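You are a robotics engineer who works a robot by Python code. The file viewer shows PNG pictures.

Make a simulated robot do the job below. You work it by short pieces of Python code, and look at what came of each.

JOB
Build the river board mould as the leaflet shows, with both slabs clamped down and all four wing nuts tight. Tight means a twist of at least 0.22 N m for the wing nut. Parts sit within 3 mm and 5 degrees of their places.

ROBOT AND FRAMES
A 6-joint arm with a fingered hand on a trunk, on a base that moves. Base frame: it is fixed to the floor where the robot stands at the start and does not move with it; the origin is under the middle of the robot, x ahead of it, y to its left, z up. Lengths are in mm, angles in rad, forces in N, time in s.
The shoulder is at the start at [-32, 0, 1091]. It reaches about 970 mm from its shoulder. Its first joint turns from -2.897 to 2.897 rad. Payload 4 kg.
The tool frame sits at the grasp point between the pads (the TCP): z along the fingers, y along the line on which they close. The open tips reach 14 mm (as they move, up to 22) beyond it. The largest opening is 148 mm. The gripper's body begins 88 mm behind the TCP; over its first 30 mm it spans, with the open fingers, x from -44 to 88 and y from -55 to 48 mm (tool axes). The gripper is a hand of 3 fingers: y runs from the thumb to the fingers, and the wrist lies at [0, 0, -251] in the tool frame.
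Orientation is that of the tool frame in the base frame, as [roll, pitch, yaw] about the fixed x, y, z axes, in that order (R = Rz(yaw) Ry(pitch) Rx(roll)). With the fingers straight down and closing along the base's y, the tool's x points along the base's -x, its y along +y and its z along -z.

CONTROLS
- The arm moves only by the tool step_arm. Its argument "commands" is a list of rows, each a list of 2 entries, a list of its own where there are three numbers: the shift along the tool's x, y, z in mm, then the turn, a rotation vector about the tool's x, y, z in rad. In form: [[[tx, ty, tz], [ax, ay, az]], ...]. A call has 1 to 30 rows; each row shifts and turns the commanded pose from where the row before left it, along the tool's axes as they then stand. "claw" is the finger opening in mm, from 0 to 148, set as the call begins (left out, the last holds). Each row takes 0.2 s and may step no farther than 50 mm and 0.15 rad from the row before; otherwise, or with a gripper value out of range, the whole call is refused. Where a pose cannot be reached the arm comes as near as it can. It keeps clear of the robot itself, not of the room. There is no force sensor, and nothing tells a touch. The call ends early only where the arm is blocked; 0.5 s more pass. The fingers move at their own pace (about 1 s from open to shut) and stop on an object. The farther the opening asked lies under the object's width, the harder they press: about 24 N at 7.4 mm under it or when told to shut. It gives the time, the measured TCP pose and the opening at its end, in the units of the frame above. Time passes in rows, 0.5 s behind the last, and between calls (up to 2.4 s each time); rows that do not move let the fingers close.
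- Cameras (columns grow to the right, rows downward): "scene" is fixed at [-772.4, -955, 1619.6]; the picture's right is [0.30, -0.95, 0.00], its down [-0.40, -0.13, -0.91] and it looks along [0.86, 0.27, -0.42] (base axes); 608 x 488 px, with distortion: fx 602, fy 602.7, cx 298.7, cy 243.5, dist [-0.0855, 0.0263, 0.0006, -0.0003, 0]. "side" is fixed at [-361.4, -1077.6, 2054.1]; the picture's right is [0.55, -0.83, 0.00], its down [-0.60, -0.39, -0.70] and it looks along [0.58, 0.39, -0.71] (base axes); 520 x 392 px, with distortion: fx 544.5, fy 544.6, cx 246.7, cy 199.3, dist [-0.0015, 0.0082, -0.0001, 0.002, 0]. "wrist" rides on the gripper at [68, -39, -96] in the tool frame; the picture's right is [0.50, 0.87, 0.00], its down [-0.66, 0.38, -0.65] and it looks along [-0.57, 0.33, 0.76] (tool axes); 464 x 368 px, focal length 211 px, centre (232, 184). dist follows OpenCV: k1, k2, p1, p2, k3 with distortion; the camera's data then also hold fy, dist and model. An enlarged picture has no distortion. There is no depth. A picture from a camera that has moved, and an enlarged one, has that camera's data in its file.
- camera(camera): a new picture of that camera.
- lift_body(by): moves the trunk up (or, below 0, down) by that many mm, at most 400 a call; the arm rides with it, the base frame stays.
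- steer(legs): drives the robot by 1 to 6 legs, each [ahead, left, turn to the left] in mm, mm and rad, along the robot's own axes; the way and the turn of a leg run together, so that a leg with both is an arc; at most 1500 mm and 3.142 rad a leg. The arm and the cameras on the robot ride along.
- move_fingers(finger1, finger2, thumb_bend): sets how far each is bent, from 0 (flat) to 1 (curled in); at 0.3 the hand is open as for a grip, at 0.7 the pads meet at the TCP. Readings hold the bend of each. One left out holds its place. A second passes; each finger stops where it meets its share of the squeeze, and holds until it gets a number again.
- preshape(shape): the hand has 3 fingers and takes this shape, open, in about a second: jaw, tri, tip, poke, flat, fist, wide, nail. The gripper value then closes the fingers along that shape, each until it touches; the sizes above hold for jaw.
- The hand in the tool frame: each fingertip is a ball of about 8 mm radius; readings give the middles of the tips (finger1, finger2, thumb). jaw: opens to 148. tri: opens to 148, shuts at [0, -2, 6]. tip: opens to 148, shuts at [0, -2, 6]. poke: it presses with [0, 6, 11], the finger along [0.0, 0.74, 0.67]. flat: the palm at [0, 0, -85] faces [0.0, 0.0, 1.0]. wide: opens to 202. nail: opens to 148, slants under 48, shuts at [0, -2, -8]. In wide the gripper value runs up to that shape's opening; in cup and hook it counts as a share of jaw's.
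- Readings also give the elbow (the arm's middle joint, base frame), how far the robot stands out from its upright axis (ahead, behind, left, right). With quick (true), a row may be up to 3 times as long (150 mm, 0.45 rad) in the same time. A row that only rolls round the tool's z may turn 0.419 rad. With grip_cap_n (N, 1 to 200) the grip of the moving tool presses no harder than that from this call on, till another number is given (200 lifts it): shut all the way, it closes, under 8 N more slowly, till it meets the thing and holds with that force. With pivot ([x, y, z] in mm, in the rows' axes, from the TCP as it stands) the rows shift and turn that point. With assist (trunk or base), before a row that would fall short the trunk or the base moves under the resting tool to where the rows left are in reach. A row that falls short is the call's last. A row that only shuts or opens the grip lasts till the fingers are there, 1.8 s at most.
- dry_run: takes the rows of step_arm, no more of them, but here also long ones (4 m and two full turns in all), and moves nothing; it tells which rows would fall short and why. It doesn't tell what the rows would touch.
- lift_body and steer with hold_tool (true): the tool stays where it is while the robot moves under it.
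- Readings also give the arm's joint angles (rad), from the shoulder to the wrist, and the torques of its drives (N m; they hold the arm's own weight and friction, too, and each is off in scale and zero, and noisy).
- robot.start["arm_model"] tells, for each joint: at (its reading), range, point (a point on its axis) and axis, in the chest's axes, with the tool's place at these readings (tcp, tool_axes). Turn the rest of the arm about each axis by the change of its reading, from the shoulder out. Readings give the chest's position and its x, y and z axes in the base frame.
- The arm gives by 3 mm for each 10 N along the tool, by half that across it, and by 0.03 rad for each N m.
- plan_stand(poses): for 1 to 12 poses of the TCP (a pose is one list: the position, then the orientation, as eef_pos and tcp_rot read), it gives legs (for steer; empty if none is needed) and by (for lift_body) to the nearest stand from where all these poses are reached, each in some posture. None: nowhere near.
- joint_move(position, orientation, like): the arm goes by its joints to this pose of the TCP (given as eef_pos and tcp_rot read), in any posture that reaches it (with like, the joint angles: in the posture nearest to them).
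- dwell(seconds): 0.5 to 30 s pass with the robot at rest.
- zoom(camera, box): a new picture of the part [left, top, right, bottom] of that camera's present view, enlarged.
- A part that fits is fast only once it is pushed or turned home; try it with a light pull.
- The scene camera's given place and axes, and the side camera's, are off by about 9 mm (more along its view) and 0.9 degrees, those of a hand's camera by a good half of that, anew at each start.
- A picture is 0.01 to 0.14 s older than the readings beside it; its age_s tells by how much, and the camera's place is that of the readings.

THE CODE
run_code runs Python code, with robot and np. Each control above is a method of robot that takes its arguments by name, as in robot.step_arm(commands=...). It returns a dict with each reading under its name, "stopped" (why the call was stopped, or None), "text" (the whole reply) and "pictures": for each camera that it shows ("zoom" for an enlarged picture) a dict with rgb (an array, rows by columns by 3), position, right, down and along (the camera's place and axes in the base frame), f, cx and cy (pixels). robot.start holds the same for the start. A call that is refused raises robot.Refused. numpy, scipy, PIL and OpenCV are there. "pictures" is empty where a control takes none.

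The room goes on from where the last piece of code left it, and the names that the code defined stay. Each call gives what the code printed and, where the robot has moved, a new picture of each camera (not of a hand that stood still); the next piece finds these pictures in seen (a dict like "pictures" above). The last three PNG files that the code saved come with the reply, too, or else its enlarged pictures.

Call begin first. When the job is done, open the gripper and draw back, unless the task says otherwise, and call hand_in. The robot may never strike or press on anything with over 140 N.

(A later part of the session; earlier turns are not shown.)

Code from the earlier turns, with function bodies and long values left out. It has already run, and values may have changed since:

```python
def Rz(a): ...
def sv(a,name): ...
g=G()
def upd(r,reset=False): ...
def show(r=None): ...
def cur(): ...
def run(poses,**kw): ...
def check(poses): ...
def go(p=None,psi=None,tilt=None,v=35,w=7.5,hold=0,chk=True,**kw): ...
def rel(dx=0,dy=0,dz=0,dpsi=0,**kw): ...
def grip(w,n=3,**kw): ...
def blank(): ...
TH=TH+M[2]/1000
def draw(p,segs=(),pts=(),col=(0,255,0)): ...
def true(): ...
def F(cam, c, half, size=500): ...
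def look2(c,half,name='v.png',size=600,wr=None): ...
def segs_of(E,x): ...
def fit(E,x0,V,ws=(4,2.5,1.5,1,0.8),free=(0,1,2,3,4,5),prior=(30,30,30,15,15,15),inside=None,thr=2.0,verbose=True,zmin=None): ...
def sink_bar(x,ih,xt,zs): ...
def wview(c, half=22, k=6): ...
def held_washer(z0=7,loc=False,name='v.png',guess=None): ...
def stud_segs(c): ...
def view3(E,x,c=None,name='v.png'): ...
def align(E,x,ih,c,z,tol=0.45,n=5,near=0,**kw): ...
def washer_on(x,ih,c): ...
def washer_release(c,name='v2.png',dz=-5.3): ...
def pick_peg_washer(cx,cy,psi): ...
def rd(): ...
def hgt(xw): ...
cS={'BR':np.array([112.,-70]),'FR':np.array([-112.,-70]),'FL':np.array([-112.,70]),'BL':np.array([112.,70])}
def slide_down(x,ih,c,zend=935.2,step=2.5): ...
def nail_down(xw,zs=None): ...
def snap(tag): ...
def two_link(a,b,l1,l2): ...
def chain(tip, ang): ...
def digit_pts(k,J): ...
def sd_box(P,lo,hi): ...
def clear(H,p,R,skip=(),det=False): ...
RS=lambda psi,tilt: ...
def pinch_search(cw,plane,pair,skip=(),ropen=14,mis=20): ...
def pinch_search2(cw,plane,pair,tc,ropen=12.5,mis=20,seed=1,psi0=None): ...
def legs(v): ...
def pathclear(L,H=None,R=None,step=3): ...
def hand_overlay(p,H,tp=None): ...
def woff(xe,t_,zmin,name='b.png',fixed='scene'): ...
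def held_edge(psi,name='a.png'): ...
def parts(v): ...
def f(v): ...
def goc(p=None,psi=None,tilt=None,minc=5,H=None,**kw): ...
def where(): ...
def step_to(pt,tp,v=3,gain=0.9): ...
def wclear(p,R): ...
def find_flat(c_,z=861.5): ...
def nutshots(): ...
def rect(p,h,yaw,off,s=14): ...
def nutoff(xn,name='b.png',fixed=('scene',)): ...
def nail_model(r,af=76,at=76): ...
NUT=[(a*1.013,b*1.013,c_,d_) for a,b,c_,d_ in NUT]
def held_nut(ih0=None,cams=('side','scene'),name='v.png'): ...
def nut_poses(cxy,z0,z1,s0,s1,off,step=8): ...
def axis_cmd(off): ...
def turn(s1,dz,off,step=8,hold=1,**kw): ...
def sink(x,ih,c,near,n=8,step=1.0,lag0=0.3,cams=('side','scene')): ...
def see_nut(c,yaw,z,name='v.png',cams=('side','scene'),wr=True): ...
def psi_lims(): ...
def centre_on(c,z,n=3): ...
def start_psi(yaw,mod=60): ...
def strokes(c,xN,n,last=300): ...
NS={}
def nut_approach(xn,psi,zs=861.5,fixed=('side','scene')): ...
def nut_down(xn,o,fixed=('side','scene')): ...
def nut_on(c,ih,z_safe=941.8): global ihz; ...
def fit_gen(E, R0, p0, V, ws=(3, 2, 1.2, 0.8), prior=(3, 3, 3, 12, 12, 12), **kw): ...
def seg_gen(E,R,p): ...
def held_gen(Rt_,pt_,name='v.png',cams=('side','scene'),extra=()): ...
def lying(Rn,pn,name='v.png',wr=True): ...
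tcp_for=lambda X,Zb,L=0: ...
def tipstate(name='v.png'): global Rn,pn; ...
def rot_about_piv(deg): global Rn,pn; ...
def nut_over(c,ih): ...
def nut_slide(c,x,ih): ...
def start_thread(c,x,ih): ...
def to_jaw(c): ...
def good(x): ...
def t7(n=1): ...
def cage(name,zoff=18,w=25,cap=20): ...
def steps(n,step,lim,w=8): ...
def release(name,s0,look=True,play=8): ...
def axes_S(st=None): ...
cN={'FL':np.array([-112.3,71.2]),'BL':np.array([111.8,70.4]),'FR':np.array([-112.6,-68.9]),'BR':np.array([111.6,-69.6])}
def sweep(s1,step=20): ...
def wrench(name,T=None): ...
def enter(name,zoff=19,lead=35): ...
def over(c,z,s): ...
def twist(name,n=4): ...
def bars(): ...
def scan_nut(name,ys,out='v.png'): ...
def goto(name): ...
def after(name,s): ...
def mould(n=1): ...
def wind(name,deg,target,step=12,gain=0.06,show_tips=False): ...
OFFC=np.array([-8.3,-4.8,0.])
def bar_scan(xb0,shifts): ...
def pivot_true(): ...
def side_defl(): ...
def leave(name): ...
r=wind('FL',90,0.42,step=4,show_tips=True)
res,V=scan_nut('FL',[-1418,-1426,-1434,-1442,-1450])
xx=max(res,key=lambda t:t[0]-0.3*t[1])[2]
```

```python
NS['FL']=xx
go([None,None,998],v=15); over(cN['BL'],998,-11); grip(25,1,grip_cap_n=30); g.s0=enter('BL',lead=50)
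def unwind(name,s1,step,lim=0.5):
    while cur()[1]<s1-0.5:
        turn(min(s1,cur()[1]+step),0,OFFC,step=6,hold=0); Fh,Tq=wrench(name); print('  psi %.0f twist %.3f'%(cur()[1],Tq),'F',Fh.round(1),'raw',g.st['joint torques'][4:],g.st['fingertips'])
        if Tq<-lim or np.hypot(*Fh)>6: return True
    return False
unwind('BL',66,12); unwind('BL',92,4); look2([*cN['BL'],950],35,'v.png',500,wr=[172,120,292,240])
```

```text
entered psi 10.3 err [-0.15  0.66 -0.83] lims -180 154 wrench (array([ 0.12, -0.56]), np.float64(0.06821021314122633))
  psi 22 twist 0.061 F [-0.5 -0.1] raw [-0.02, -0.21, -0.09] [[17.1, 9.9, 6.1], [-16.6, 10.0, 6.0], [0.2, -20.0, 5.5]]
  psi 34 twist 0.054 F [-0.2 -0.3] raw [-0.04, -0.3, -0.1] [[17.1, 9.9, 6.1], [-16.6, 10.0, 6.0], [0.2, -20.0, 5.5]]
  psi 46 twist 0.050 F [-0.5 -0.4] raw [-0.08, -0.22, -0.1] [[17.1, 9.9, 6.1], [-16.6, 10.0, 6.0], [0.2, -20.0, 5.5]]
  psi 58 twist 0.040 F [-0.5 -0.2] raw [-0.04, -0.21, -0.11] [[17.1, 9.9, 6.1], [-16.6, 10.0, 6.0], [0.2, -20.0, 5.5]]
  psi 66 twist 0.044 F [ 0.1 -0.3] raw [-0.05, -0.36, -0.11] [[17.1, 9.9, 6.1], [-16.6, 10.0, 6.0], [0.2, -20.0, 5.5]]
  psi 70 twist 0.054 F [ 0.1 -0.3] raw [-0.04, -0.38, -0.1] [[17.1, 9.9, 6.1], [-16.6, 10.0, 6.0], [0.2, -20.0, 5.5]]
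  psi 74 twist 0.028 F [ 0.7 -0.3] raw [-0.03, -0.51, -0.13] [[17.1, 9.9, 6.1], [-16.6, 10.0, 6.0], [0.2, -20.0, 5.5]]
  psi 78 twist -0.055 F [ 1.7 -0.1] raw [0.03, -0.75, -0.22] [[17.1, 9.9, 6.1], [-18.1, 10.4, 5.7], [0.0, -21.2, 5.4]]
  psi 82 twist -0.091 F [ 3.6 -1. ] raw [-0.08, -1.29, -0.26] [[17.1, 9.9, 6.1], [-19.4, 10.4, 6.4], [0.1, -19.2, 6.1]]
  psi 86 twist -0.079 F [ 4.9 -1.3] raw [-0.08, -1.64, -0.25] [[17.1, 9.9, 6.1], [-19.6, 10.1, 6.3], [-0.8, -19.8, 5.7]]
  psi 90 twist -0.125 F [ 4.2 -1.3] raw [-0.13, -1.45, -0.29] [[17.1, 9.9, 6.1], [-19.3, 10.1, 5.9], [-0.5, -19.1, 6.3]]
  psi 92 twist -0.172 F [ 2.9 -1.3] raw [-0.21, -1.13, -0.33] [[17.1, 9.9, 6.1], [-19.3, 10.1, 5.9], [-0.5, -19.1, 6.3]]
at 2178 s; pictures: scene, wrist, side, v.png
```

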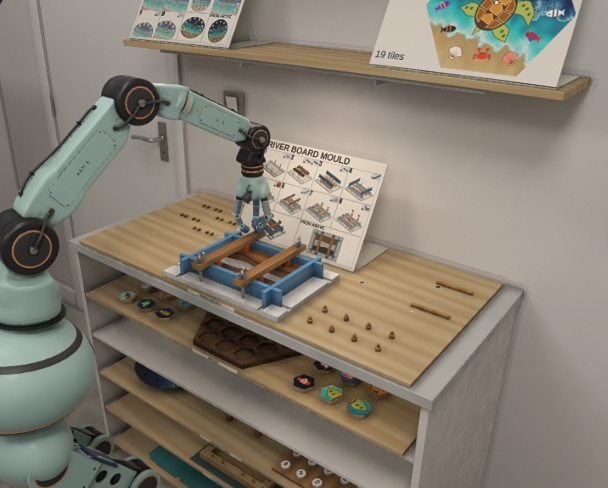

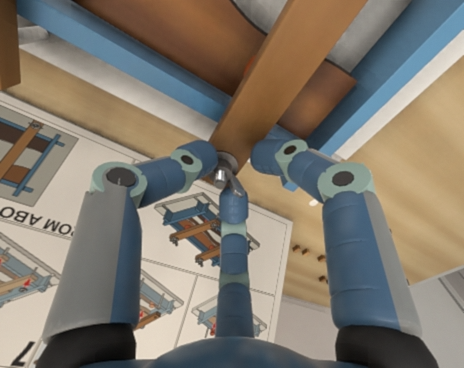

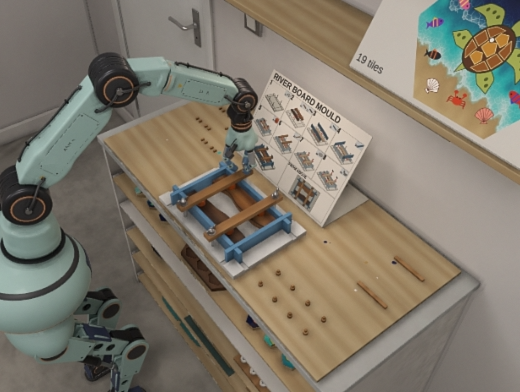

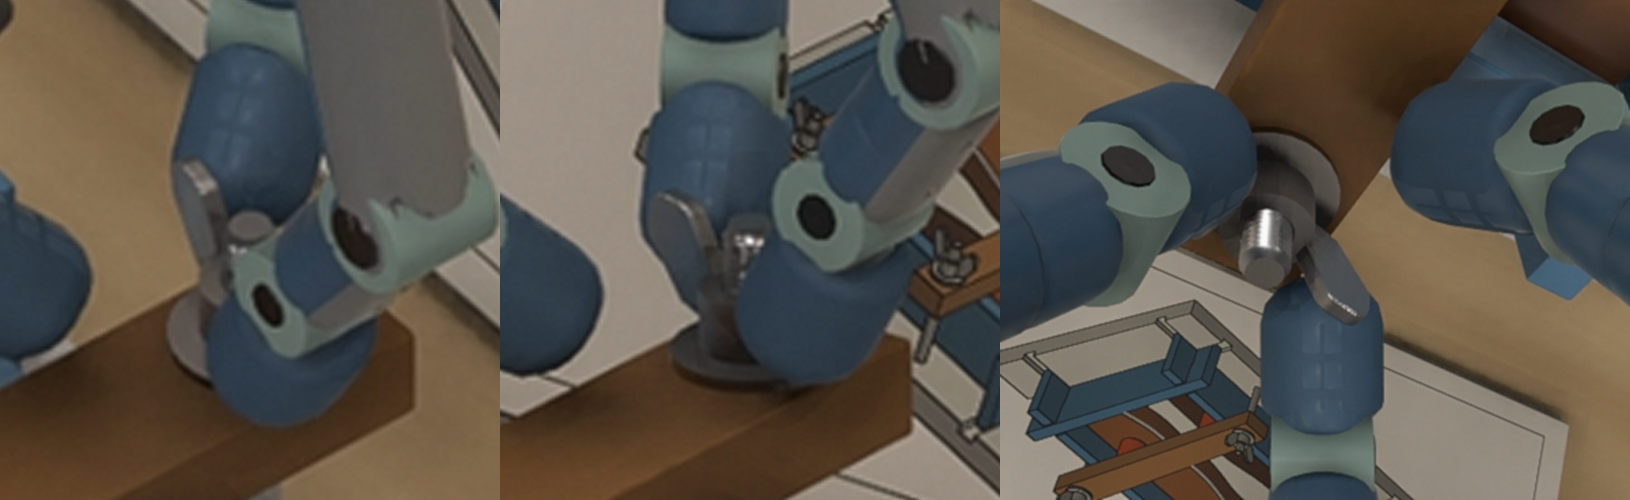

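```python
unwind('BL',119,3); look2([*cN['BL'],950],35,'v.png',500,wr=[172,120,292,240])
```

```text
psi 95 twist -0.175 F [ 2.6 -1.2] raw [-0.22, -1.04, -0.33] [[17.1, 9.9, 6.1], [-18.3, 11.4, 6.1], [-0.5, -19.1, 6.3]]
  psi 98 twist -0.160 F [ 2.4 -1.6] raw [-0.29, -1.01, -0.31] [[17.1, 9.9, 6.1], [-18.3, 11.4, 6.1], [-0.5, -19.1, 6.3]]
  psi 101 twist -0.128 F [ 3.3 -1.6] raw [-0.23, -1.25, -0.28] [[17.1, 9.9, 6.1], [-16.4, 10.1, 6.6], [-0.3, -21.5, 5.7]]
  psi 104 twist -0.085 F [ 2.2 -1.7] raw [-0.3, -0.98, -0.23] [[17.1, 9.9, 6.1], [-17.4, 11.0, 5.9], [-0.3, -21.5, 5.7]]
  psi 107 twist -0.047 F [ 2.5 -1.9] raw [-0.31, -1.07, -0.19] [[17.1, 9.9, 6.1], [-18.6, 10.2, 5.1], [-0.3, -21.5, 5.7]]
  psi 110 twist -0.116 F [ 2.4 -1.7] raw [-0.29, -1.03, -0.26] [[17.1, 9.9, 6.1], [-18.6, 10.2, 5.1], [-0.3, -21.5, 5.7]]
  psi 113 twist -0.105 F [ 2.  -1.3] raw [-0.23, -0.92, -0.25] [[17.1, 9.9, 6.1], [-18.6, 10.2, 5.1], [0.5, -20.2, 5.4]]
  psi 116 twist -0.143 F [ 2.9 -0. ] raw [0.08, -1.04, -0.3] [[17.1, 9.9, 6.1], [-18.6, 10.2, 5.1], [0.4, -21.4, 6.8]]
  psi 119 twist -0.148 F [ 3.8 -0.4] raw [0.04, -1.3, -0.3] [[17.1, 9.9, 6.1], [-17.3, 9.7, 6.6], [0.4, -21.4, 6.8]]
at 2183 s; pictures: scene, wrist, side, v.png
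```

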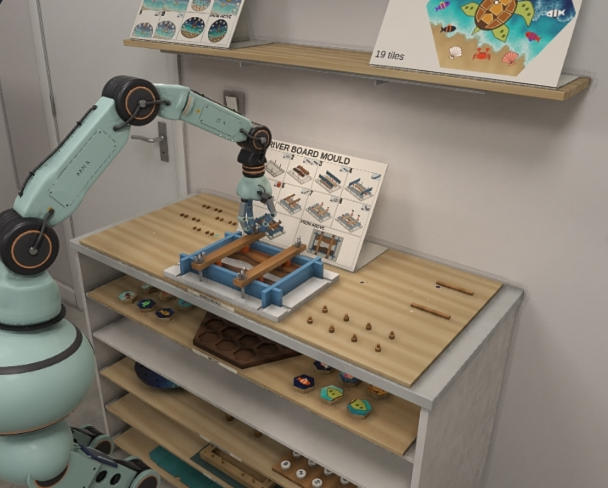

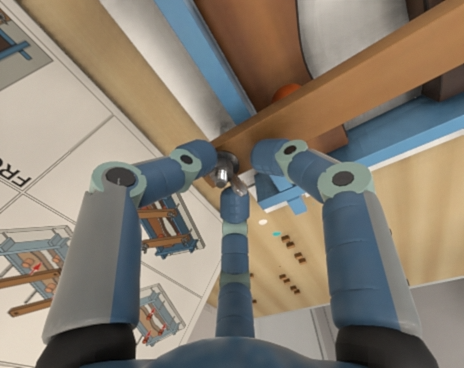

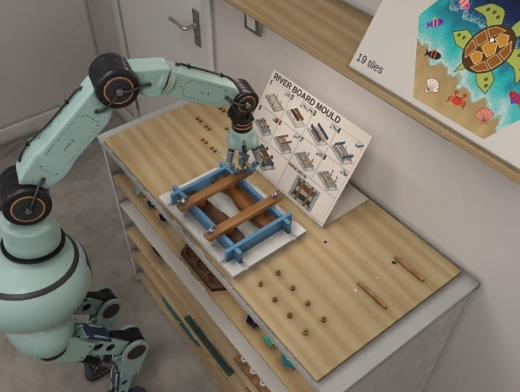

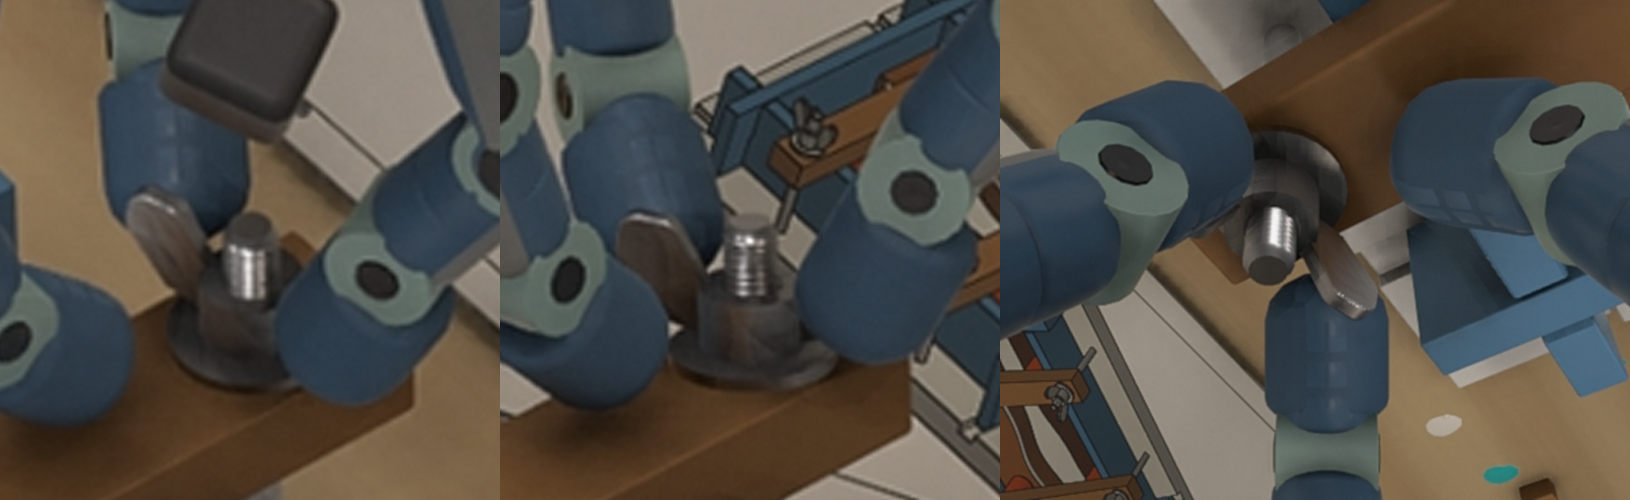

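```python
turn(-4,0,OFFC,step=8,hold=0); print(wrench('BL'))
r=wind('BL',130,0.38,step=4,show_tips=True); print(r); 
if r: print(wrench('BL'))
s_end=cur()[1]
def leave2(name):
    s=cur()[1]
    for k in range(6):
        turn(cur()[1]+4,0,OFFC,step=4,hold=0); Fh,Tq=wrench(name); print('   back psi %.0f twist %.2f'%(cur()[1],Tq),'F',Fh.round(1),'defl %.1f'%side_defl(),g.st['fingertips'])
        if side_defl()<0.8 and k>=1: break
    turn(cur()[1]+3,0,OFFC,step=3,hold=1,claw=40); turn(max(cur()[1]+4,s+28),0,OFFC,step=6,hold=0); print('unloaded',wrench(name),g.st['fingertips']); rel(dz=28,v=8); grip(25,2)
    upd(robot.dwell(seconds=0.5),True); over(cN[name],992,-11)
    y0=NS[name][3]; ye=s-63+12; ye+=180*np.round((y0-20-ye)/180)
    res,V=scan_nut(name,ye+np.array([-12,-6,0,6,12,20])); xx=max(res,key=lambda t:t[0]-0.3*t[1]-0.02*np.abs(t[2][4:]).sum())[2]
    sv(np.hstack([draw(p,segs_of(NUT,xx)) for p in V]),'v.png'); print(name,xx,'turned %.1f'%(xx[3]-y0)); NS[name]=xx; cN[name]=xx[:2].copy()
leave2('BL')
```

```text
(array([0.18, 0.38]), np.float64(-0.005368796286252165))
  psi -8 twist 0.061 F [1.3 0.6] M about centre -0.08 raw [0.22, -0.61, -0.1] [[17.1, 9.9, 6.1], [-17.8, 11.6, 6.8], [0.4, -21.4, 6.8]]
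  psi -12 twist 0.053 F [1.2 0.1] M about centre -0.12 raw [0.11, -0.62, -0.11] [[17.1, 9.9, 6.1], [-16.8, 11.2, 5.6], [0.1, -21.8, 5.5]]
  psi -16 twist 0.222 F [1.1 0.1] M about centre -0.29 raw [0.17, -0.59, 0.06] [[17.1, 9.9, 6.1], [-16.8, 11.2, 5.6], [0.1, -21.8, 5.5]]
  psi -20 twist 0.176 F [2.9 0.9] M about centre -0.27 raw [0.43, -1.0, 0.01] [[17.1, 9.9, 6.1], [-16.8, 11.2, 5.6], [0.1, -21.8, 5.5]]
  psi -24 twist 0.200 F [1.2 0.3] M about centre -0.25 raw [0.21, -0.6, 0.04] [[17.1, 9.9, 6.1], [-18.4, 11.3, 6.2], [-0.7, -21.3, 5.5]]
  psi -28 twist 0.161 F [1.2 0. ] M about centre -0.24 raw [0.13, -0.62, 0.0] [[17.1, 9.9, 6.1], [-18.4, 11.3, 6.2], [-0.7, -21.3, 5.5]]
  psi -32 twist 0.219 F [-0.4  0.5] M about centre -0.13 raw [0.2, -0.2, 0.07] [[17.1, 9.9, 6.1], [-18.4, 11.3, 6.2], [0.0, -20.2, 6.6]]
  psi -36 twist 0.176 F [-0.2  1. ] M about centre -0.05 raw [0.3, -0.23, 0.03] [[17.1, 9.9, 6.1], [-18.4, 11.3, 6.2], [0.0, -20.2, 6.6]]
  psi -40 twist 0.194 F [-0.4  1.1] M about centre -0.04 raw [0.32, -0.17, 0.05] [[17.1, 9.9, 6.1], [-18.4, 10.1, 6.0], [0.0, -20.2, 6.6]]
  psi -44 twist 0.184 F [-0.4  1.1] M about centre -0.03 raw [0.32, -0.16, 0.04] [[17.1, 9.9, 6.1], [-16.8, 9.7, 6.1], [0.0, -20.2, 6.6]]
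  psi -48 twist 0.229 F [0.2 0.7] M about centre -0.17 raw [0.27, -0.34, 0.08] [[17.1, 9.9, 6.1], [-16.8, 9.7, 6.1], [0.0, -20.2, 6.6]]
  psi -52 twist 0.211 F [-1.7  0.2] M about centre -0.07 raw [0.06, 0.1, 0.06] [[17.1, 9.9, 6.1], [-16.8, 9.7, 6.1], [0.0, -20.2, 6.6]]
  psi -56 twist 0.338 F [-0.2  1.8] M about centre -0.12 raw [0.54, -0.16, 0.2] [[17.1, 9.9, 6.1], [-16.2, 11.4, 5.4], [0.0, -21.2, 6.2]]
  psi -60 twist 0.477 F [2.2 2. ] M about centre -0.41 raw [0.78, -0.75, 0.34] [[17.1, 9.9, 6.1], [-14.7, 12.1, 5.5], [0.2, -22.9, 5.5]]
True
(array([2.17, 1.99]), np.float64(0.4766356952139837))
   back psi -56 twist 0.42 F [1.6 1.5] defl 1.2 [[17.1, 9.9, 6.1], [-16.6, 11.0, 6.1], [0.0, -21.2, 6.3]]
   back psi -52 twist 0.45 F [0.  0.9] defl -1.5 [[17.1, 9.9, 6.1], [-19.2, 9.4, 6.7], [-0.5, -20.3, 6.3]]
unloaded (array([-0.35,  0.  ]), np.float64(0.06372377910530455)) [[24.4, 13.9, 5.9], [-24.3, 13.6, 6.6], [0.6, -28.3, 5.9]]
(0.8165938864628821, 0.44967171500472003, array([   88.55,    70.4 ,   935.63, -1383.17,    -1.41,     0.95]))
(0.876, 0.40406839745810996, array([   88.6 ,    70.45,   935.72, -1372.95,    -0.37,    -0.39]))
(0.8714859437751004, 0.42076404746638163, array([   88.64,    70.47,   935.57, -1372.39,    -0.52,     0.55]))
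(0.9042904290429042, 0.29649094010064087, array([   88.69,    70.7 ,   935.44, -1362.48,    -0.11,    -0.12]))
(0.8947368421052632, 0.31325822279075843, array([   88.71,    70.72,   935.4 , -1362.48,    -0.12,    -0.02]))
(0.8285714285714286, 0.4038115399277061, array([   88.54,    70.45,   935.78, -1351.81,    -1.25,     0.35]))
BL [   88.69    70.7    935.44 -1362.48    -0.11    -0.12] turned 0.2
at 2203 s; pictures: scene, wrist, side, v.png
```

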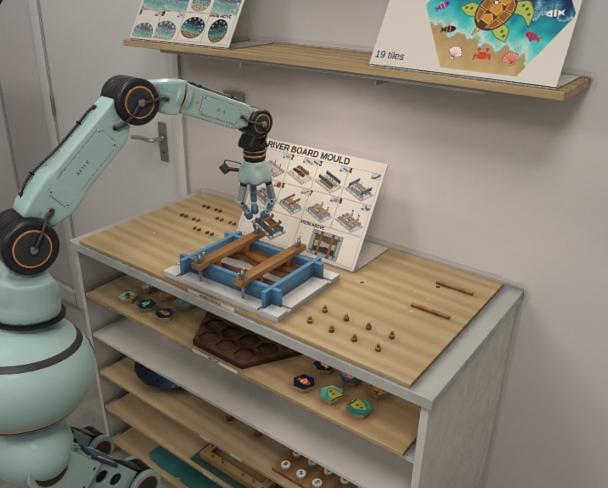

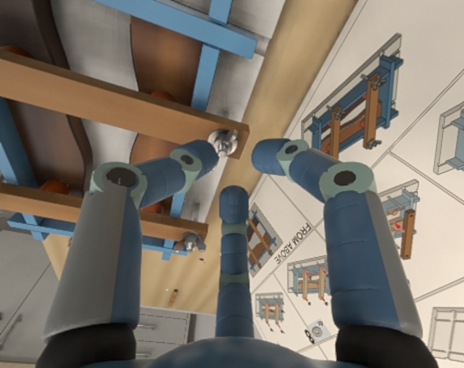

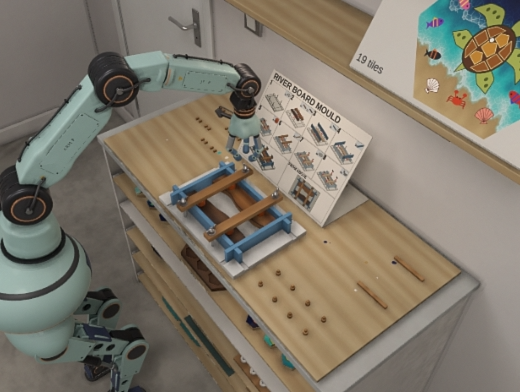

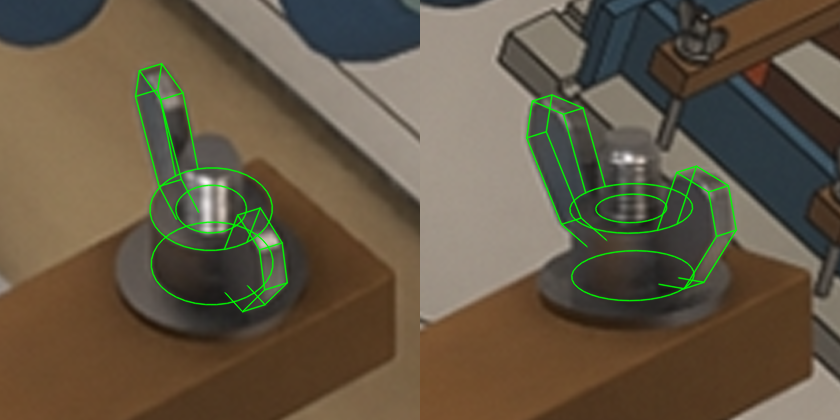

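```python
OFFT=np.array([-8.3,-4.8,0.]); OFFR=np.array([-9.0,-5.2,0.])
def enter_r(name,zoff=19,lead=25):
    c=cN[name]; yaw,z=NS[name][3],NS[name][2]
    if np.hypot(*(axis_cmd(OFFC)[:2]-c))>25:
        go([None,None,998],v=15); over(c,998,cur()[1])
    lo,hi=psi_lims(); s0=lo+(((yaw+177-lead)-lo)%180)
    over(c,max(z+zoff+22,cur()[0][2]),s0); over(c,z+zoff+20,s0)
    for zz in(z+zoff+18,z+zoff+18,z+zoff,z+zoff):
        e=np.r_[c,zz]-pivot_true(); rel(0.7*e[0],0.7*e[1],e[2] if abs(e[2])>5 else 0.7*e[2],v=4,hold=1)
    print('entered psi %.1f'%s0,'err',pivot_true()-np.r_[c,z+zoff],'lims %.0f %.0f'%psi_lims(),'wrench',wrench(name)); return s0
def back(name,deg,lead=25,lim=0.6,gain=0.07,big=16):
    s0=cur()[1]; s1=min(s0+lead+7+deg,psi_lims()[1]); off=OFFC.copy(); Fh=np.zeros(2); Tq=0; r_=cS[name]/1000; u=np.array([-r_[1],r_[0]])/(r_@r_)
    while cur()[1]<s1-0.5:
        done=cur()[1]-s0; step=lead-3 if done<1 else (5 if done<lead+35 and (abs(Tq)>0.12 or done<lead+15) else big)
        d=min(step,s1-cur()[1]); E=Fh-0.6*Tq*u; sh=-gain*E*(np.hypot(*E)>0.6); sh*=min(1,0.4/max(1e-6,np.hypot(*sh)))
        a=axis_cmd(off); off[:2]-=(g.R.T@Rz(TH)@np.r_[0.7*sh,0])[:2]
        P=nut_poses(a[:2]+1.2*sh,a[2],a[2]+1.25*d/360,cur()[1],cur()[1]+d,off,step=6); check(P); run(P)
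        Fh,Tq=wrench(name); Tq-=0.05; print('  psi %.0f twist %.3f'%(cur()[1],Tq),'F',Fh.round(1))
        if Tq<-lim or np.hypot(*Fh)>7: print('limit'); break
    return cur()[1]-s0-lead-7
def refit(name,ye,span=(-14,-7,0,7,14)):
    y0=NS[name][3]; z=NS[name][2]+1.25*(ye-y0)/360; c=cN[name]; V=[F(k,[*c,z+9],26,420) for k in('side','scene')]; res=[]
    for dy in span:
        for d in([0,0],[-1.2,1.2],[1.2,-1.2]):
            xx=fit(NUT,[*(c+d),z,ye+dy,0,0],V,ws=(3,2,1.2,0.8,0.6),prior=(1.5,1.5,1,8,1,1),verbose=False); res.append((g.q[1]-0.3*g.q[0]-0.02*np.abs(xx[4:]).sum(),g.q,xx))
    _,q,xx=max(res,key=lambda t:t[0]); sv(np.hstack([draw(p,segs_of(NUT,xx)) for p in V]),'v.png')
    print(name,xx,'turned %.1f'%(xx[3]-y0),'vs expected %.1f'%(xx[3]-ye),'moved',xx[:2]-c,'q %.2f %.2f'%q); NS[name]=xx; cN[name]=xx[:2].copy()
def leave_r(name,d):
    turn(cur()[1]-6,0,OFFC,step=3,hold=0); turn(cur()[1]-4,0,OFFC,step=4,hold=1,claw=36); turn(cur()[1]-14,0,OFFC,step=7,hold=0); rel(dz=28,v=8); grip(25,2)
    upd(robot.dwell(seconds=0.5),True); over(cN[name],992,-11); refit(name,NS[name][3]+d)
OFFC=OFFR; enter_r('FL'); d=back('FL',300); leave_r('FL',d)
```

```text
entered psi -26.1 err [0.4  0.53 0.51] lims -190 144 wrench (array([-0.12, -0.13]), np.float64(0.02847141148469393))
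  psi -4 twist -0.043 F [-0.1 -0. ]
  psi 1 twist -0.058 F [-0.5  0.2]
  psi 6 twist -0.084 F [ 0.2 -1.5]
  psi 11 twist -0.153 F [-0.2 -3.3]
  psi 16 twist -0.285 F [ 1.  -2.8]
  psi 21 twist -0.399 F [ 2.6 -3.8]
  psi 26 twist -0.385 F [ 3.1 -5.6]
  psi 31 twist -0.384 F [ 3.7 -2.2]
  psi 36 twist -0.406 F [ 2.6 -1. ]
  psi 52 twist -0.311 F [0.6 1.4]
  psi 68 twist -0.241 F [ 0.2 -0. ]
  psi 84 twist -0.220 F [-0.3  1.7]
  psi 100 twist -0.175 F [-1.8  0.3]
  psi 116 twist -0.131 F [0.  1.1]
  psi 132 twist -0.078 F [-1.9  0. ]
  psi 144 twist -0.120 F [ 0.1 -1.9]
FL [ -135.79    66.6    935.81 -1305.73     0.63     0.03] turned 132.4 vs expected -5.5 moved [ 0.07 -0.17] q 0.34 0.88
at 2233 s; pictures: scene, wrist, side, v.png
```

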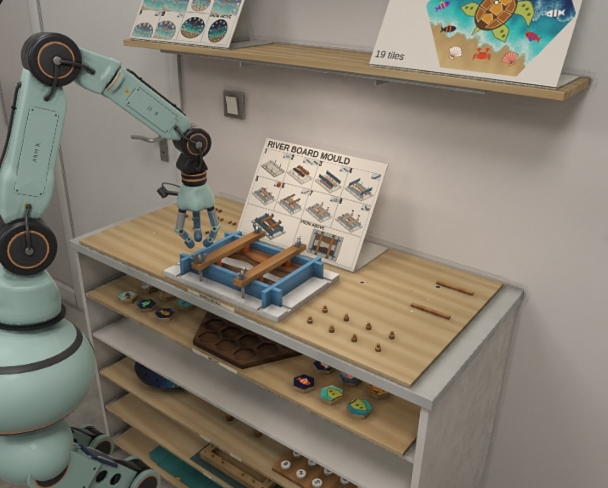

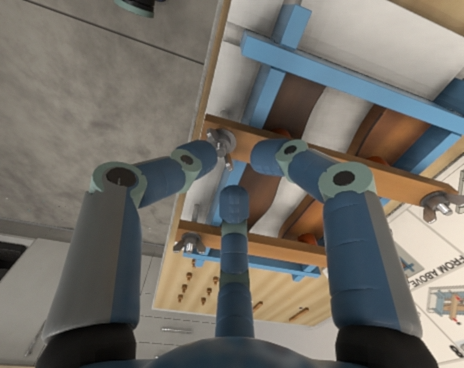

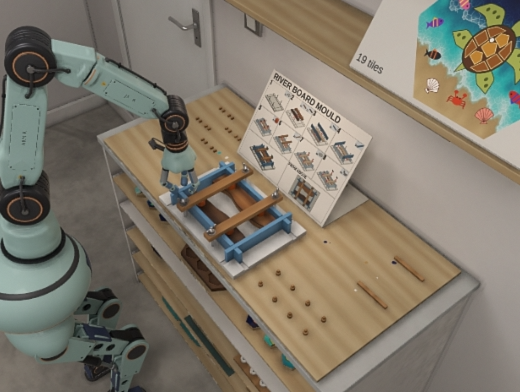

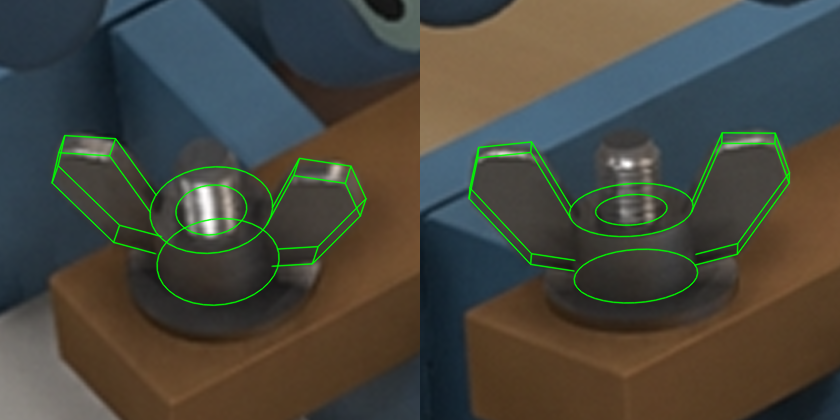

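```python
enter_r('FL'); d=back('FL',180,big=20); leave_r('FL',d)
enter_r('BL'); d=back('BL',300,big=20); leave_r('BL',d)
```

```text
entered psi -73.7 err [ 0.39 -0.    0.14] lims -191 143 wrench (array([ 0.01, -0.12]), np.float64(0.029218007203254202))
  psi -52 twist -0.003 F [-0.4  0.1]
  psi -47 twist -0.032 F [-1.1 -1.3]
  psi -42 twist -0.135 F [-2.4 -2.5]
  psi -37 twist -0.094 F [-1.6 -1.5]
  psi -32 twist -0.101 F [-0.5 -1.5]
  psi -12 twist -0.060 F [0.  1.3]
  psi 8 twist -0.113 F [-0.4  1.9]
  psi 28 twist -0.050 F [0.2 0.4]
  psi 48 twist -0.069 F [-0.5 -0.6]
  psi 68 twist -0.073 F [0.6 0.5]
  psi 88 twist -0.058 F [-0.9 -0.2]
  psi 108 twist -0.041 F [-1.9 -0.5]
  psi 128 twist -0.097 F [-0.4 -0.5]
  psi 138 twist -0.041 F [-0.5 -0. ]
FL [ -135.64    66.69   936.22 -1117.74    -0.34    -0.28] turned 188.0 vs expected 8.0 moved [0.16 0.09] q 0.30 0.87
entered psi -130.5 err [0.25 0.88 0.07] lims -181 153 wrench (array([-0.17,  0.07]), np.float64(0.016755711989744515))
  psi -108 twist 0.006 F [ 0.  -0.1]
  psi -103 twist -0.046 F [ 0.2 -0.1]
  psi -98 twist -0.086 F [-0.3  0.3]
  psi -93 twist -0.112 F [-1.4 -0.5]
  psi -88 twist -0.098 F [-0.3 -0.6]
  psi -68 twist -0.070 F [ 1.8 -0.7]
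  psi -48 twist -0.088 F [1.2 0.5]
  psi -28 twist -0.031 F [-0.  -0.4]
  psi -8 twist -0.034 F [-0.3 -0.4]
  psi 12 twist -0.016 F [-0.5 -1. ]
  psi 32 twist -0.080 F [ 0.5 -0. ]
  psi 52 twist -0.032 F [ 0.5 -0.5]
  psi 72 twist -0.090 F [ 1.4 -0.9]
  psi 92 twist -0.073 F [ 0.7 -0.2]
  psi 112 twist -0.092 F [ 0.1 -0.8]
  psi 132 twist -0.035 F [-0.7 -2.2]
  psi 152 twist -0.070 F [ 0.6 -0.2]
  psi 153 twist -0.091 F [ 0.7 -0.3]
BL [   88.61    70.46   936.5  -1107.83    -0.35    -0.28] turned 254.6 vs expected 3.6 moved [-0.08 -0.24] q 0.33 0.86
at 2299 s; pictures: scene, wrist, side, v.png
```

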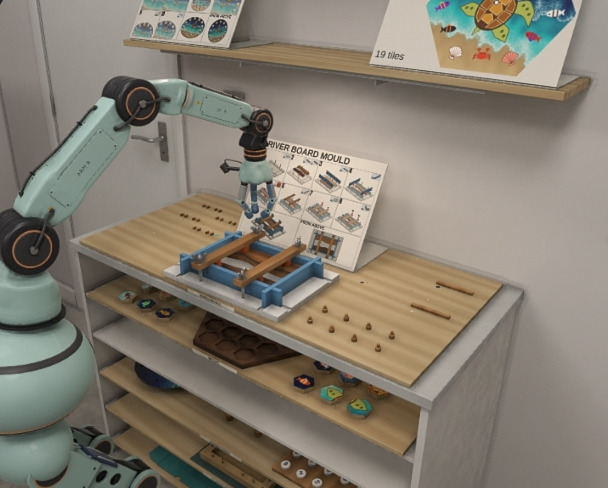

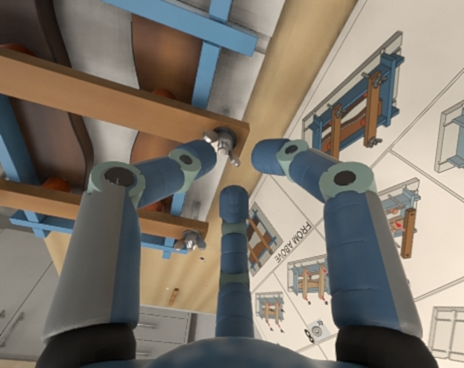

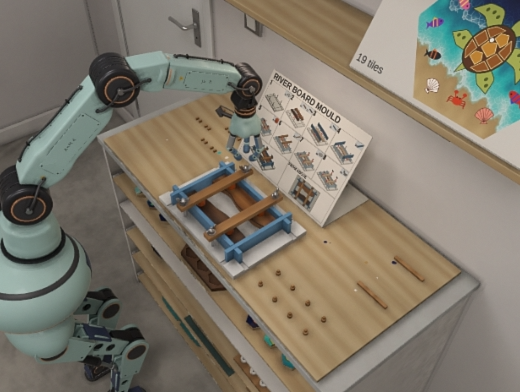

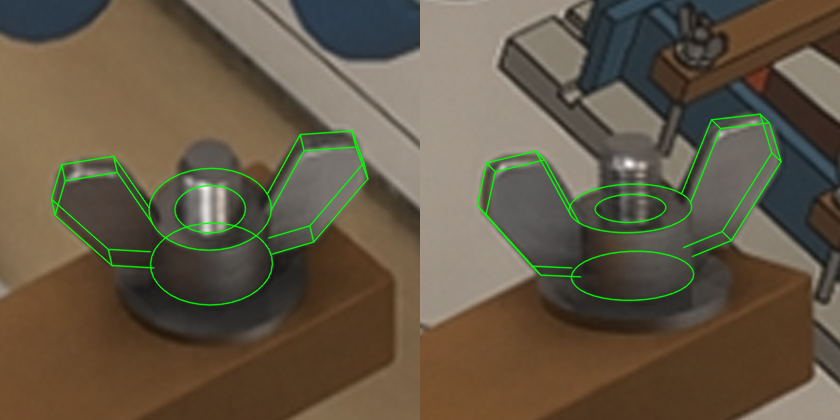

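```python
OFFC=OFFT
def leave_t(name,s0,lead):
    s=cur()[1]
    for k in range(6):
        turn(cur()[1]+4,0,OFFC,step=4,hold=0)
        if side_defl()<0.8 and k>=1: break
    turn(cur()[1]+3,0,OFFC,step=3,hold=1,claw=40); turn(max(cur()[1]+4,s+28),0,OFFC,step=6,hold=0); rel(dz=28,v=8); grip(25,2)
    upd(robot.dwell(seconds=0.5),True); over(cN[name],992,-11); refit(name,NS[name][3]-(s0-s-lead-10))
s0=enter('BL',lead=25); y0=NS['BL'][3]; print('old stop expected at psi %.0f'%(s0-25-7-(y0+1362.5)))
r=wind('BL',min(300,32+y0+1335),0.2,step=22); leave_t('BL',s0,25)
```

```text
entered psi 60.2 err [-0.08  0.18 -0.08] lims -180 154 wrench (array([ 0.12, -0.05]), np.float64(0.016031842903474487))
old stop expected at psi -226
  psi 38 twist -0.003 F [0.1 0. ] M about centre -0.00 raw [0.01, -0.36, -0.16] 
  psi 16 twist 0.071 F [-0.7 -0.7] M about centre -0.10 raw [-0.15, -0.2, -0.08] 
  psi -6 twist 0.083 F [-0.5 -0.4] M about centre -0.09 raw [-0.07, -0.22, -0.07] 
  psi -28 twist 0.063 F [0.2 0.4] M about centre -0.04 raw [0.12, -0.36, -0.09] 
  psi -50 twist 0.082 F [0.8 0.5] M about centre -0.08 raw [0.19, -0.49, -0.07] 
  psi -72 twist 0.033 F [0.9 0.1] M about centre -0.09 raw [0.08, -0.55, -0.12] 
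  psi -94 twist 0.008 F [1.1 0.2] M about centre -0.06 raw [0.12, -0.58, -0.14] 
  psi -116 twist 0.069 F [0.7 0.3] M about centre -0.09 raw [0.13, -0.48, -0.08] 
  psi -138 twist 0.060 F [ 0.7 -0.5] M about centre -0.17 raw [-0.05, -0.54, -0.09] 
  psi -160 twist 0.099 F [ 0.5 -1.1] M about centre -0.26 raw [-0.16, -0.53, -0.05] 
  psi -180 twist 0.094 F [0.2 0.1] M about centre -0.10 raw [0.07, -0.37, -0.06] 
BL [   88.37    70.21   936.03 -1316.95     0.26     0.15] turned -209.1 vs expected -3.8 moved [-0.25 -0.25] q 0.32 0.91
at 2329 s; pictures: scene, wrist, side, v.png
```

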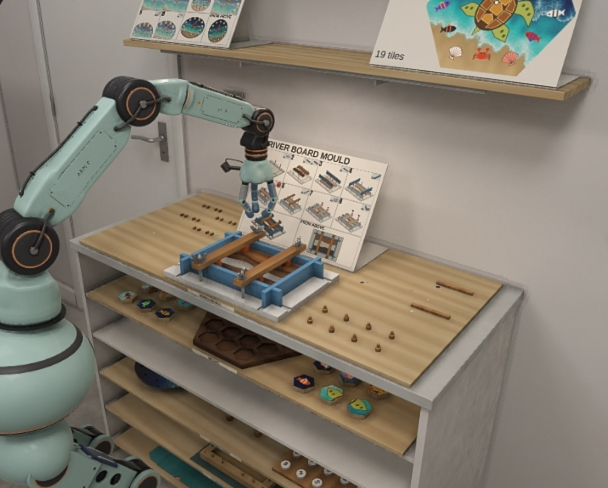

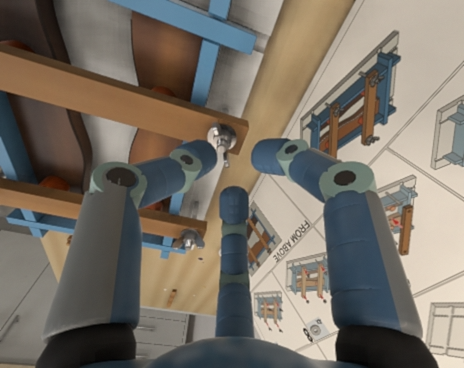

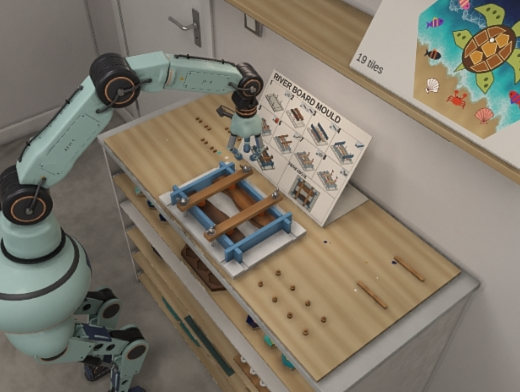

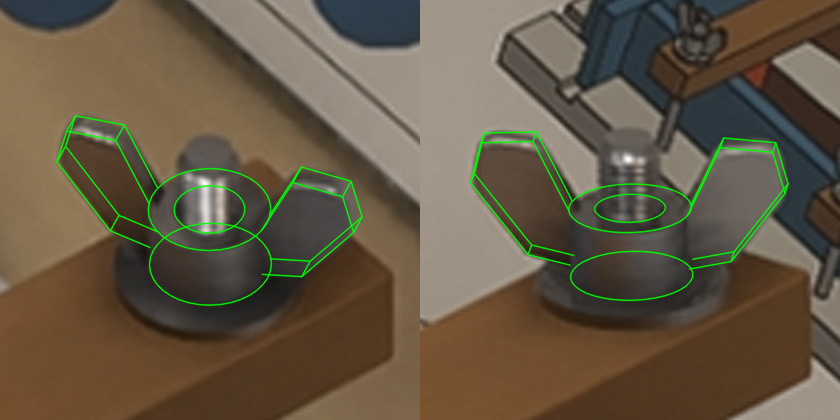

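```python
s0=enter('BL',lead=25); y0=NS['BL'][3]; print('old stop expected at psi %.0f'%(s0-25-7-(y0+1362.5)))
turn(cur()[1]-22,0,OFFC,step=6,hold=0)
r=wind('BL',10+45+55,0.24,step=6); print(r); leave_t('BL',s0,25)
```

```text
entered psi 31.1 err [0.4  0.71 1.45] lims -180 154 wrench (array([-0.38,  0.04]), np.float64(0.021688089349568236))
old stop expected at psi -47
  psi 3 twist 0.048 F [ 0.1 -0.4] M about centre -0.10 raw [-0.07, -0.38, -0.11] 
  psi -3 twist 0.032 F [-0.3  0.1] M about centre 0.00 raw [0.02, -0.24, -0.12] 
  psi -9 twist 0.059 F [-0.1  1. ] M about centre 0.06 raw [0.25, -0.25, -0.09] 
  psi -15 twist 0.084 F [0.1 0.2] M about centre -0.06 raw [0.09, -0.33, -0.07] 
  psi -21 twist 0.119 F [ 0.4 -0.2] M about centre -0.17 raw [0.03, -0.44, -0.04] 
  psi -27 twist 0.064 F [ 0.9 -0.5] M about centre -0.18 raw [-0.04, -0.58, -0.1] 
  psi -33 twist 0.122 F [ 1.2 -0.2] M about centre -0.23 raw [0.08, -0.65, -0.04] 
  psi -39 twist 0.103 F [ 1.9 -0.1] M about centre -0.25 raw [0.12, -0.82, -0.06] 
  psi -45 twist 0.122 F [ 1.7 -0.3] M about centre -0.28 raw [0.08, -0.78, -0.04] 
  psi -51 twist 0.129 F [0.4 0.8] M about centre -0.07 raw [0.25, -0.38, -0.02] 
  psi -57 twist 0.120 F [-0.1 -0.5] M about centre -0.17 raw [-0.07, -0.33, -0.04] 
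  psi -63 twist 0.131 F [-1.4  0.5] M about centre 0.02 raw [0.09, 0.04, -0.02] 
  psi -69 twist 0.168 F [2.1 1.5] M about centre -0.14 raw [0.54, -0.75, 0.03] 
  psi -75 twist 0.200 F [3.8 0.7] M about centre -0.38 raw [0.46, -1.22, 0.06] 
  psi -81 twist 0.144 F [1.1 0.8] M about centre -0.13 raw [0.31, -0.56, 0.0] 
  psi -87 twist 0.241 F [ 3.3 -0. ] M about centre -0.48 raw [0.29, -1.15, 0.1] 
  psi -93 twist 0.176 F [2.2 1. ] M about centre -0.22 raw [0.43, -0.82, 0.04] 
  psi -99 twist 0.217 F [1.8 1. ] M about centre -0.23 raw [0.43, -0.7, 0.08] 
  psi -101 twist 0.191 F [1.9 0.4] M about centre -0.28 raw [0.29, -0.77, 0.05] 
False
BL [   88.3     70.13   935.91 -1396.89    -0.1      0.34] turned -79.9 vs expected 17.1 moved [-0.07 -0.08] q 0.34 0.88
at 2357 s; pictures: scene, wrist, side, v.png
```

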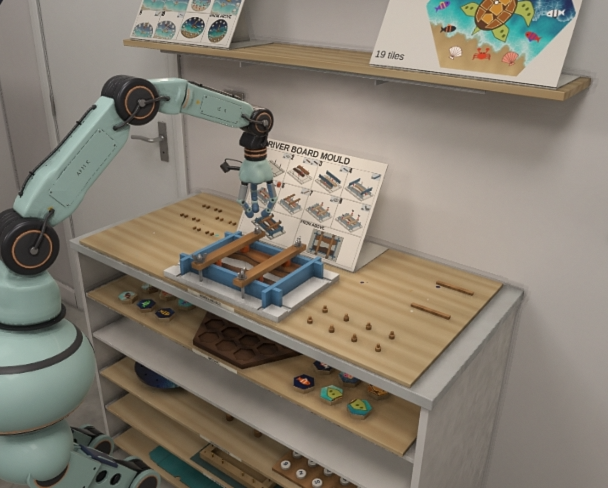

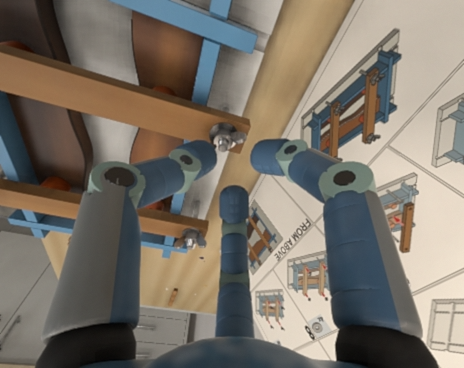

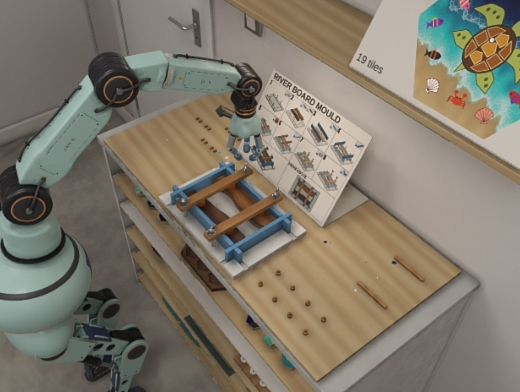

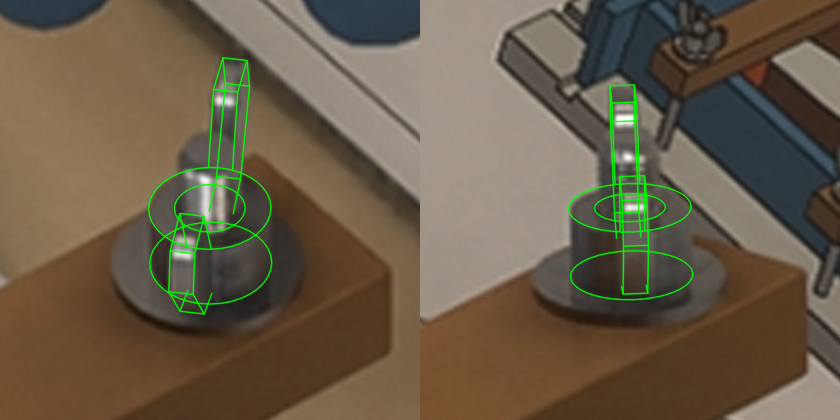

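```python
s0=enter('FL',lead=25); y0=NS['FL'][3]
r=wind('FL',min(330,32+y0+1300),0.24,step=20); print(r); leave_t('FL',s0,25)
s0=enter('FL',lead=25); turn(cur()[1]-22,0,OFFC,step=6,hold=0)
r=wind('FL',200,0.29,step=8); print(r); leave_t('FL',s0,25)
```

```text
entered psi 50.3 err [ 0.86  0.19 -0.65] lims -191 143 wrench (array([-0.44, -0.49]), np.float64(0.03244632928096091))
  psi 30 twist 0.028 F [ 0.  -0.2] M about centre -0.00 raw [0.0, -0.35, -0.12] 
  psi 10 twist 0.011 F [-0.6  0.7] M about centre -0.05 raw [0.1, -0.12, -0.13] 
  psi -10 twist 0.086 F [-0.9 -0.8] M about centre 0.06 raw [-0.1, -0.19, -0.06] 
  psi -30 twist 0.032 F [-0.2 -0.5] M about centre 0.04 raw [-0.06, -0.34, -0.12] 
  psi -50 twist 0.091 F [ 1.  -0.1] M about centre -0.15 raw [0.14, -0.58, -0.06] 
  psi -70 twist 0.035 F [ 2.7 -0.2] M about centre -0.20 raw [0.21, -0.98, -0.11] 
  psi -90 twist 0.039 F [1.4 0.3] M about centre -0.17 raw [0.21, -0.62, -0.1] 
  psi -110 twist 0.125 F [ 2.8 -1.2] M about centre -0.19 raw [0.15, -1.1, -0.01] 
  psi -130 twist 0.126 F [ 1.2 -2.8] M about centre 0.10 raw [-0.23, -0.92, -0.02] 
  psi -150 twist 0.141 F [ 0.7 -3.3] M about centre 0.18 raw [-0.33, -0.88, 0.0] 
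  psi -164 twist 0.129 F [ 0.2 -3.2] M about centre 0.22 raw [-0.36, -0.74, -0.01] 
False
FL [ -135.64    66.59   935.87 -1288.73     0.38     0.39] turned -171.0 vs expected 8.3 moved [ 0.   -0.11] q 0.33 0.86
entered psi 59.3 err [-0.36 -0.38 -1.85] lims -190 144 wrench (array([-0.22, -0.56]), np.float64(0.053663065257669784))
  psi 29 twist 0.052 F [-0.7 -1.4] M about centre 0.15 raw [-0.2, -0.3, -0.09] 
  psi 21 twist 0.110 F [-0.9 -0.6] M about centre 0.02 raw [-0.05, -0.16, -0.03] 
  psi 13 twist 0.068 F [-1.3 -0.8] M about centre 0.11 raw [-0.13, -0.1, -0.07] 
  psi 5 twist 0.120 F [-0.4  1. ] M about centre -0.21 raw [0.25, -0.12, -0.02] 
  psi -3 twist 0.113 F [-0.3  0.6] M about centre -0.17 raw [0.19, -0.2, -0.03] 
  psi -11 twist 0.190 F [0.7 0.5] M about centre -0.30 raw [0.29, -0.43, 0.04] 
  psi -19 twist 0.137 F [1.5 0.1] M about centre -0.26 raw [0.24, -0.67, -0.02] 
  psi -27 twist 0.169 F [ 1.2 -0.6] M about centre -0.19 raw [0.12, -0.68, 0.01] 
  psi -35 twist 0.175 F [ 1.7 -1.2] M about centre -0.16 raw [0.06, -0.84, 0.01] 
  psi -43 twist 0.199 F [ 1.1 -0.8] M about centre -0.18 raw [0.1, -0.67, 0.04] 
  psi -51 twist 0.191 F [-0.2 -0.3] M about centre -0.14 raw [0.09, -0.32, 0.04] 
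  psi -59 twist 0.224 F [ 1.2 -0.6] M about centre -0.24 raw [0.17, -0.66, 0.07] 
  psi -67 twist 0.242 F [-0.4 -0.3] M about centre -0.17 raw [0.11, -0.26, 0.09] 
  psi -75 twist 0.319 F [-0.2 -0.1] M about centre -0.30 raw [0.23, -0.29, 0.17] 
  psi -83 twist 0.385 F [1.5 0.8] M about centre -0.58 raw [0.55, -0.58, 0.25] 
True
FL [ -135.57    66.74   935.56 -1386.81     0.08     0.06] turned -98.1 vs expected 8.9 moved [0.07 0.15] q 0.30 0.92
at 2417 s; pictures: scene, wrist, side, v.png
```

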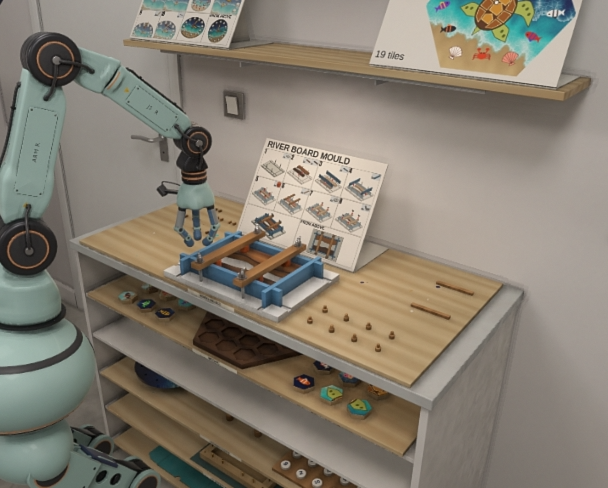

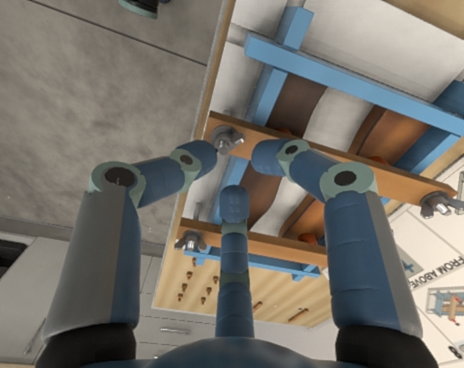

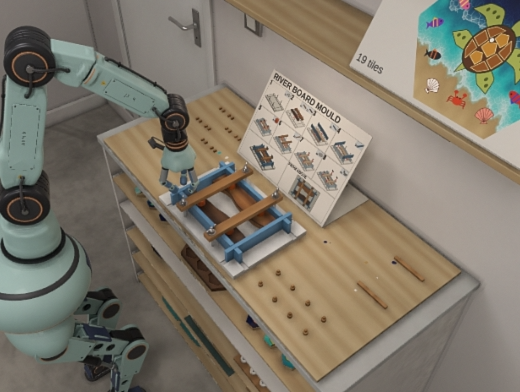

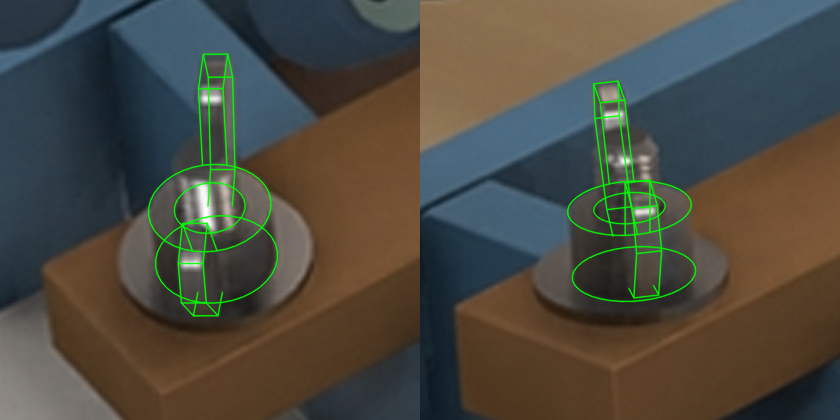

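```python
s0=enter('BL',lead=25); turn(cur()[1]-24,0,OFFC,step=6,hold=0)
r=wind('BL',150,0.38,step=5,show_tips=True); print(r); leave_t('BL',s0,25)
```

```text
entered psi 131.1 err [-0.44  0.39 -1.53] lims -181 153 wrench (array([ 0.15, -0.25]), np.float64(0.012749041300975513))
  psi 102 twist 0.081 F [-0.4 -0.3] M about centre -0.09 raw [-0.06, -0.24, -0.07] [[18.0, 9.9, 6.2], [-17.4, 10.2, 6.1], [-0.2, -21.3, 6.1]]
  psi 97 twist 0.048 F [0.6 0.1] M about centre -0.08 raw [0.07, -0.46, -0.11] [[18.0, 9.9, 6.2], [-16.0, 11.7, 5.1], [-0.2, -21.3, 6.1]]
  psi 92 twist 0.214 F [ 0.2 -0.2] M about centre -0.25 raw [0.07, -0.38, 0.06] [[18.0, 9.9, 6.2], [-15.4, 12.3, 6.2], [-0.2, -21.5, 6.1]]
  psi 87 twist 0.344 F [-1.2 -0.7] M about centre -0.34 raw [-0.04, -0.07, 0.2] [[18.0, 9.9, 6.2], [-15.4, 12.3, 6.2], [0.4, -22.1, 6.9]]
  psi 82 twist 0.339 F [-0.6 -0.3] M about centre -0.34 raw [0.06, -0.2, 0.19] [[18.0, 9.9, 6.2], [-16.9, 11.6, 5.6], [0.4, -21.4, 6.5]]
  psi 77 twist 0.366 F [ 0.6 -0.4] M about centre -0.45 raw [0.12, -0.5, 0.21] [[18.0, 9.9, 6.2], [-17.4, 11.3, 6.3], [0.4, -21.4, 6.5]]
  psi 72 twist 0.475 F [-0.9 -0.7] M about centre -0.49 raw [0.04, -0.14, 0.33] [[18.0, 9.9, 6.2], [-17.8, 10.5, 5.3], [0.4, -21.4, 6.5]]
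True
BL [   88.32    70.16   935.89 -1418.13     0.26    -0.46] turned -21.2 vs expected 2.8 moved [0.02 0.03] q 0.37 0.89
at 2444 s; pictures: scene, wrist, side, v.png
```

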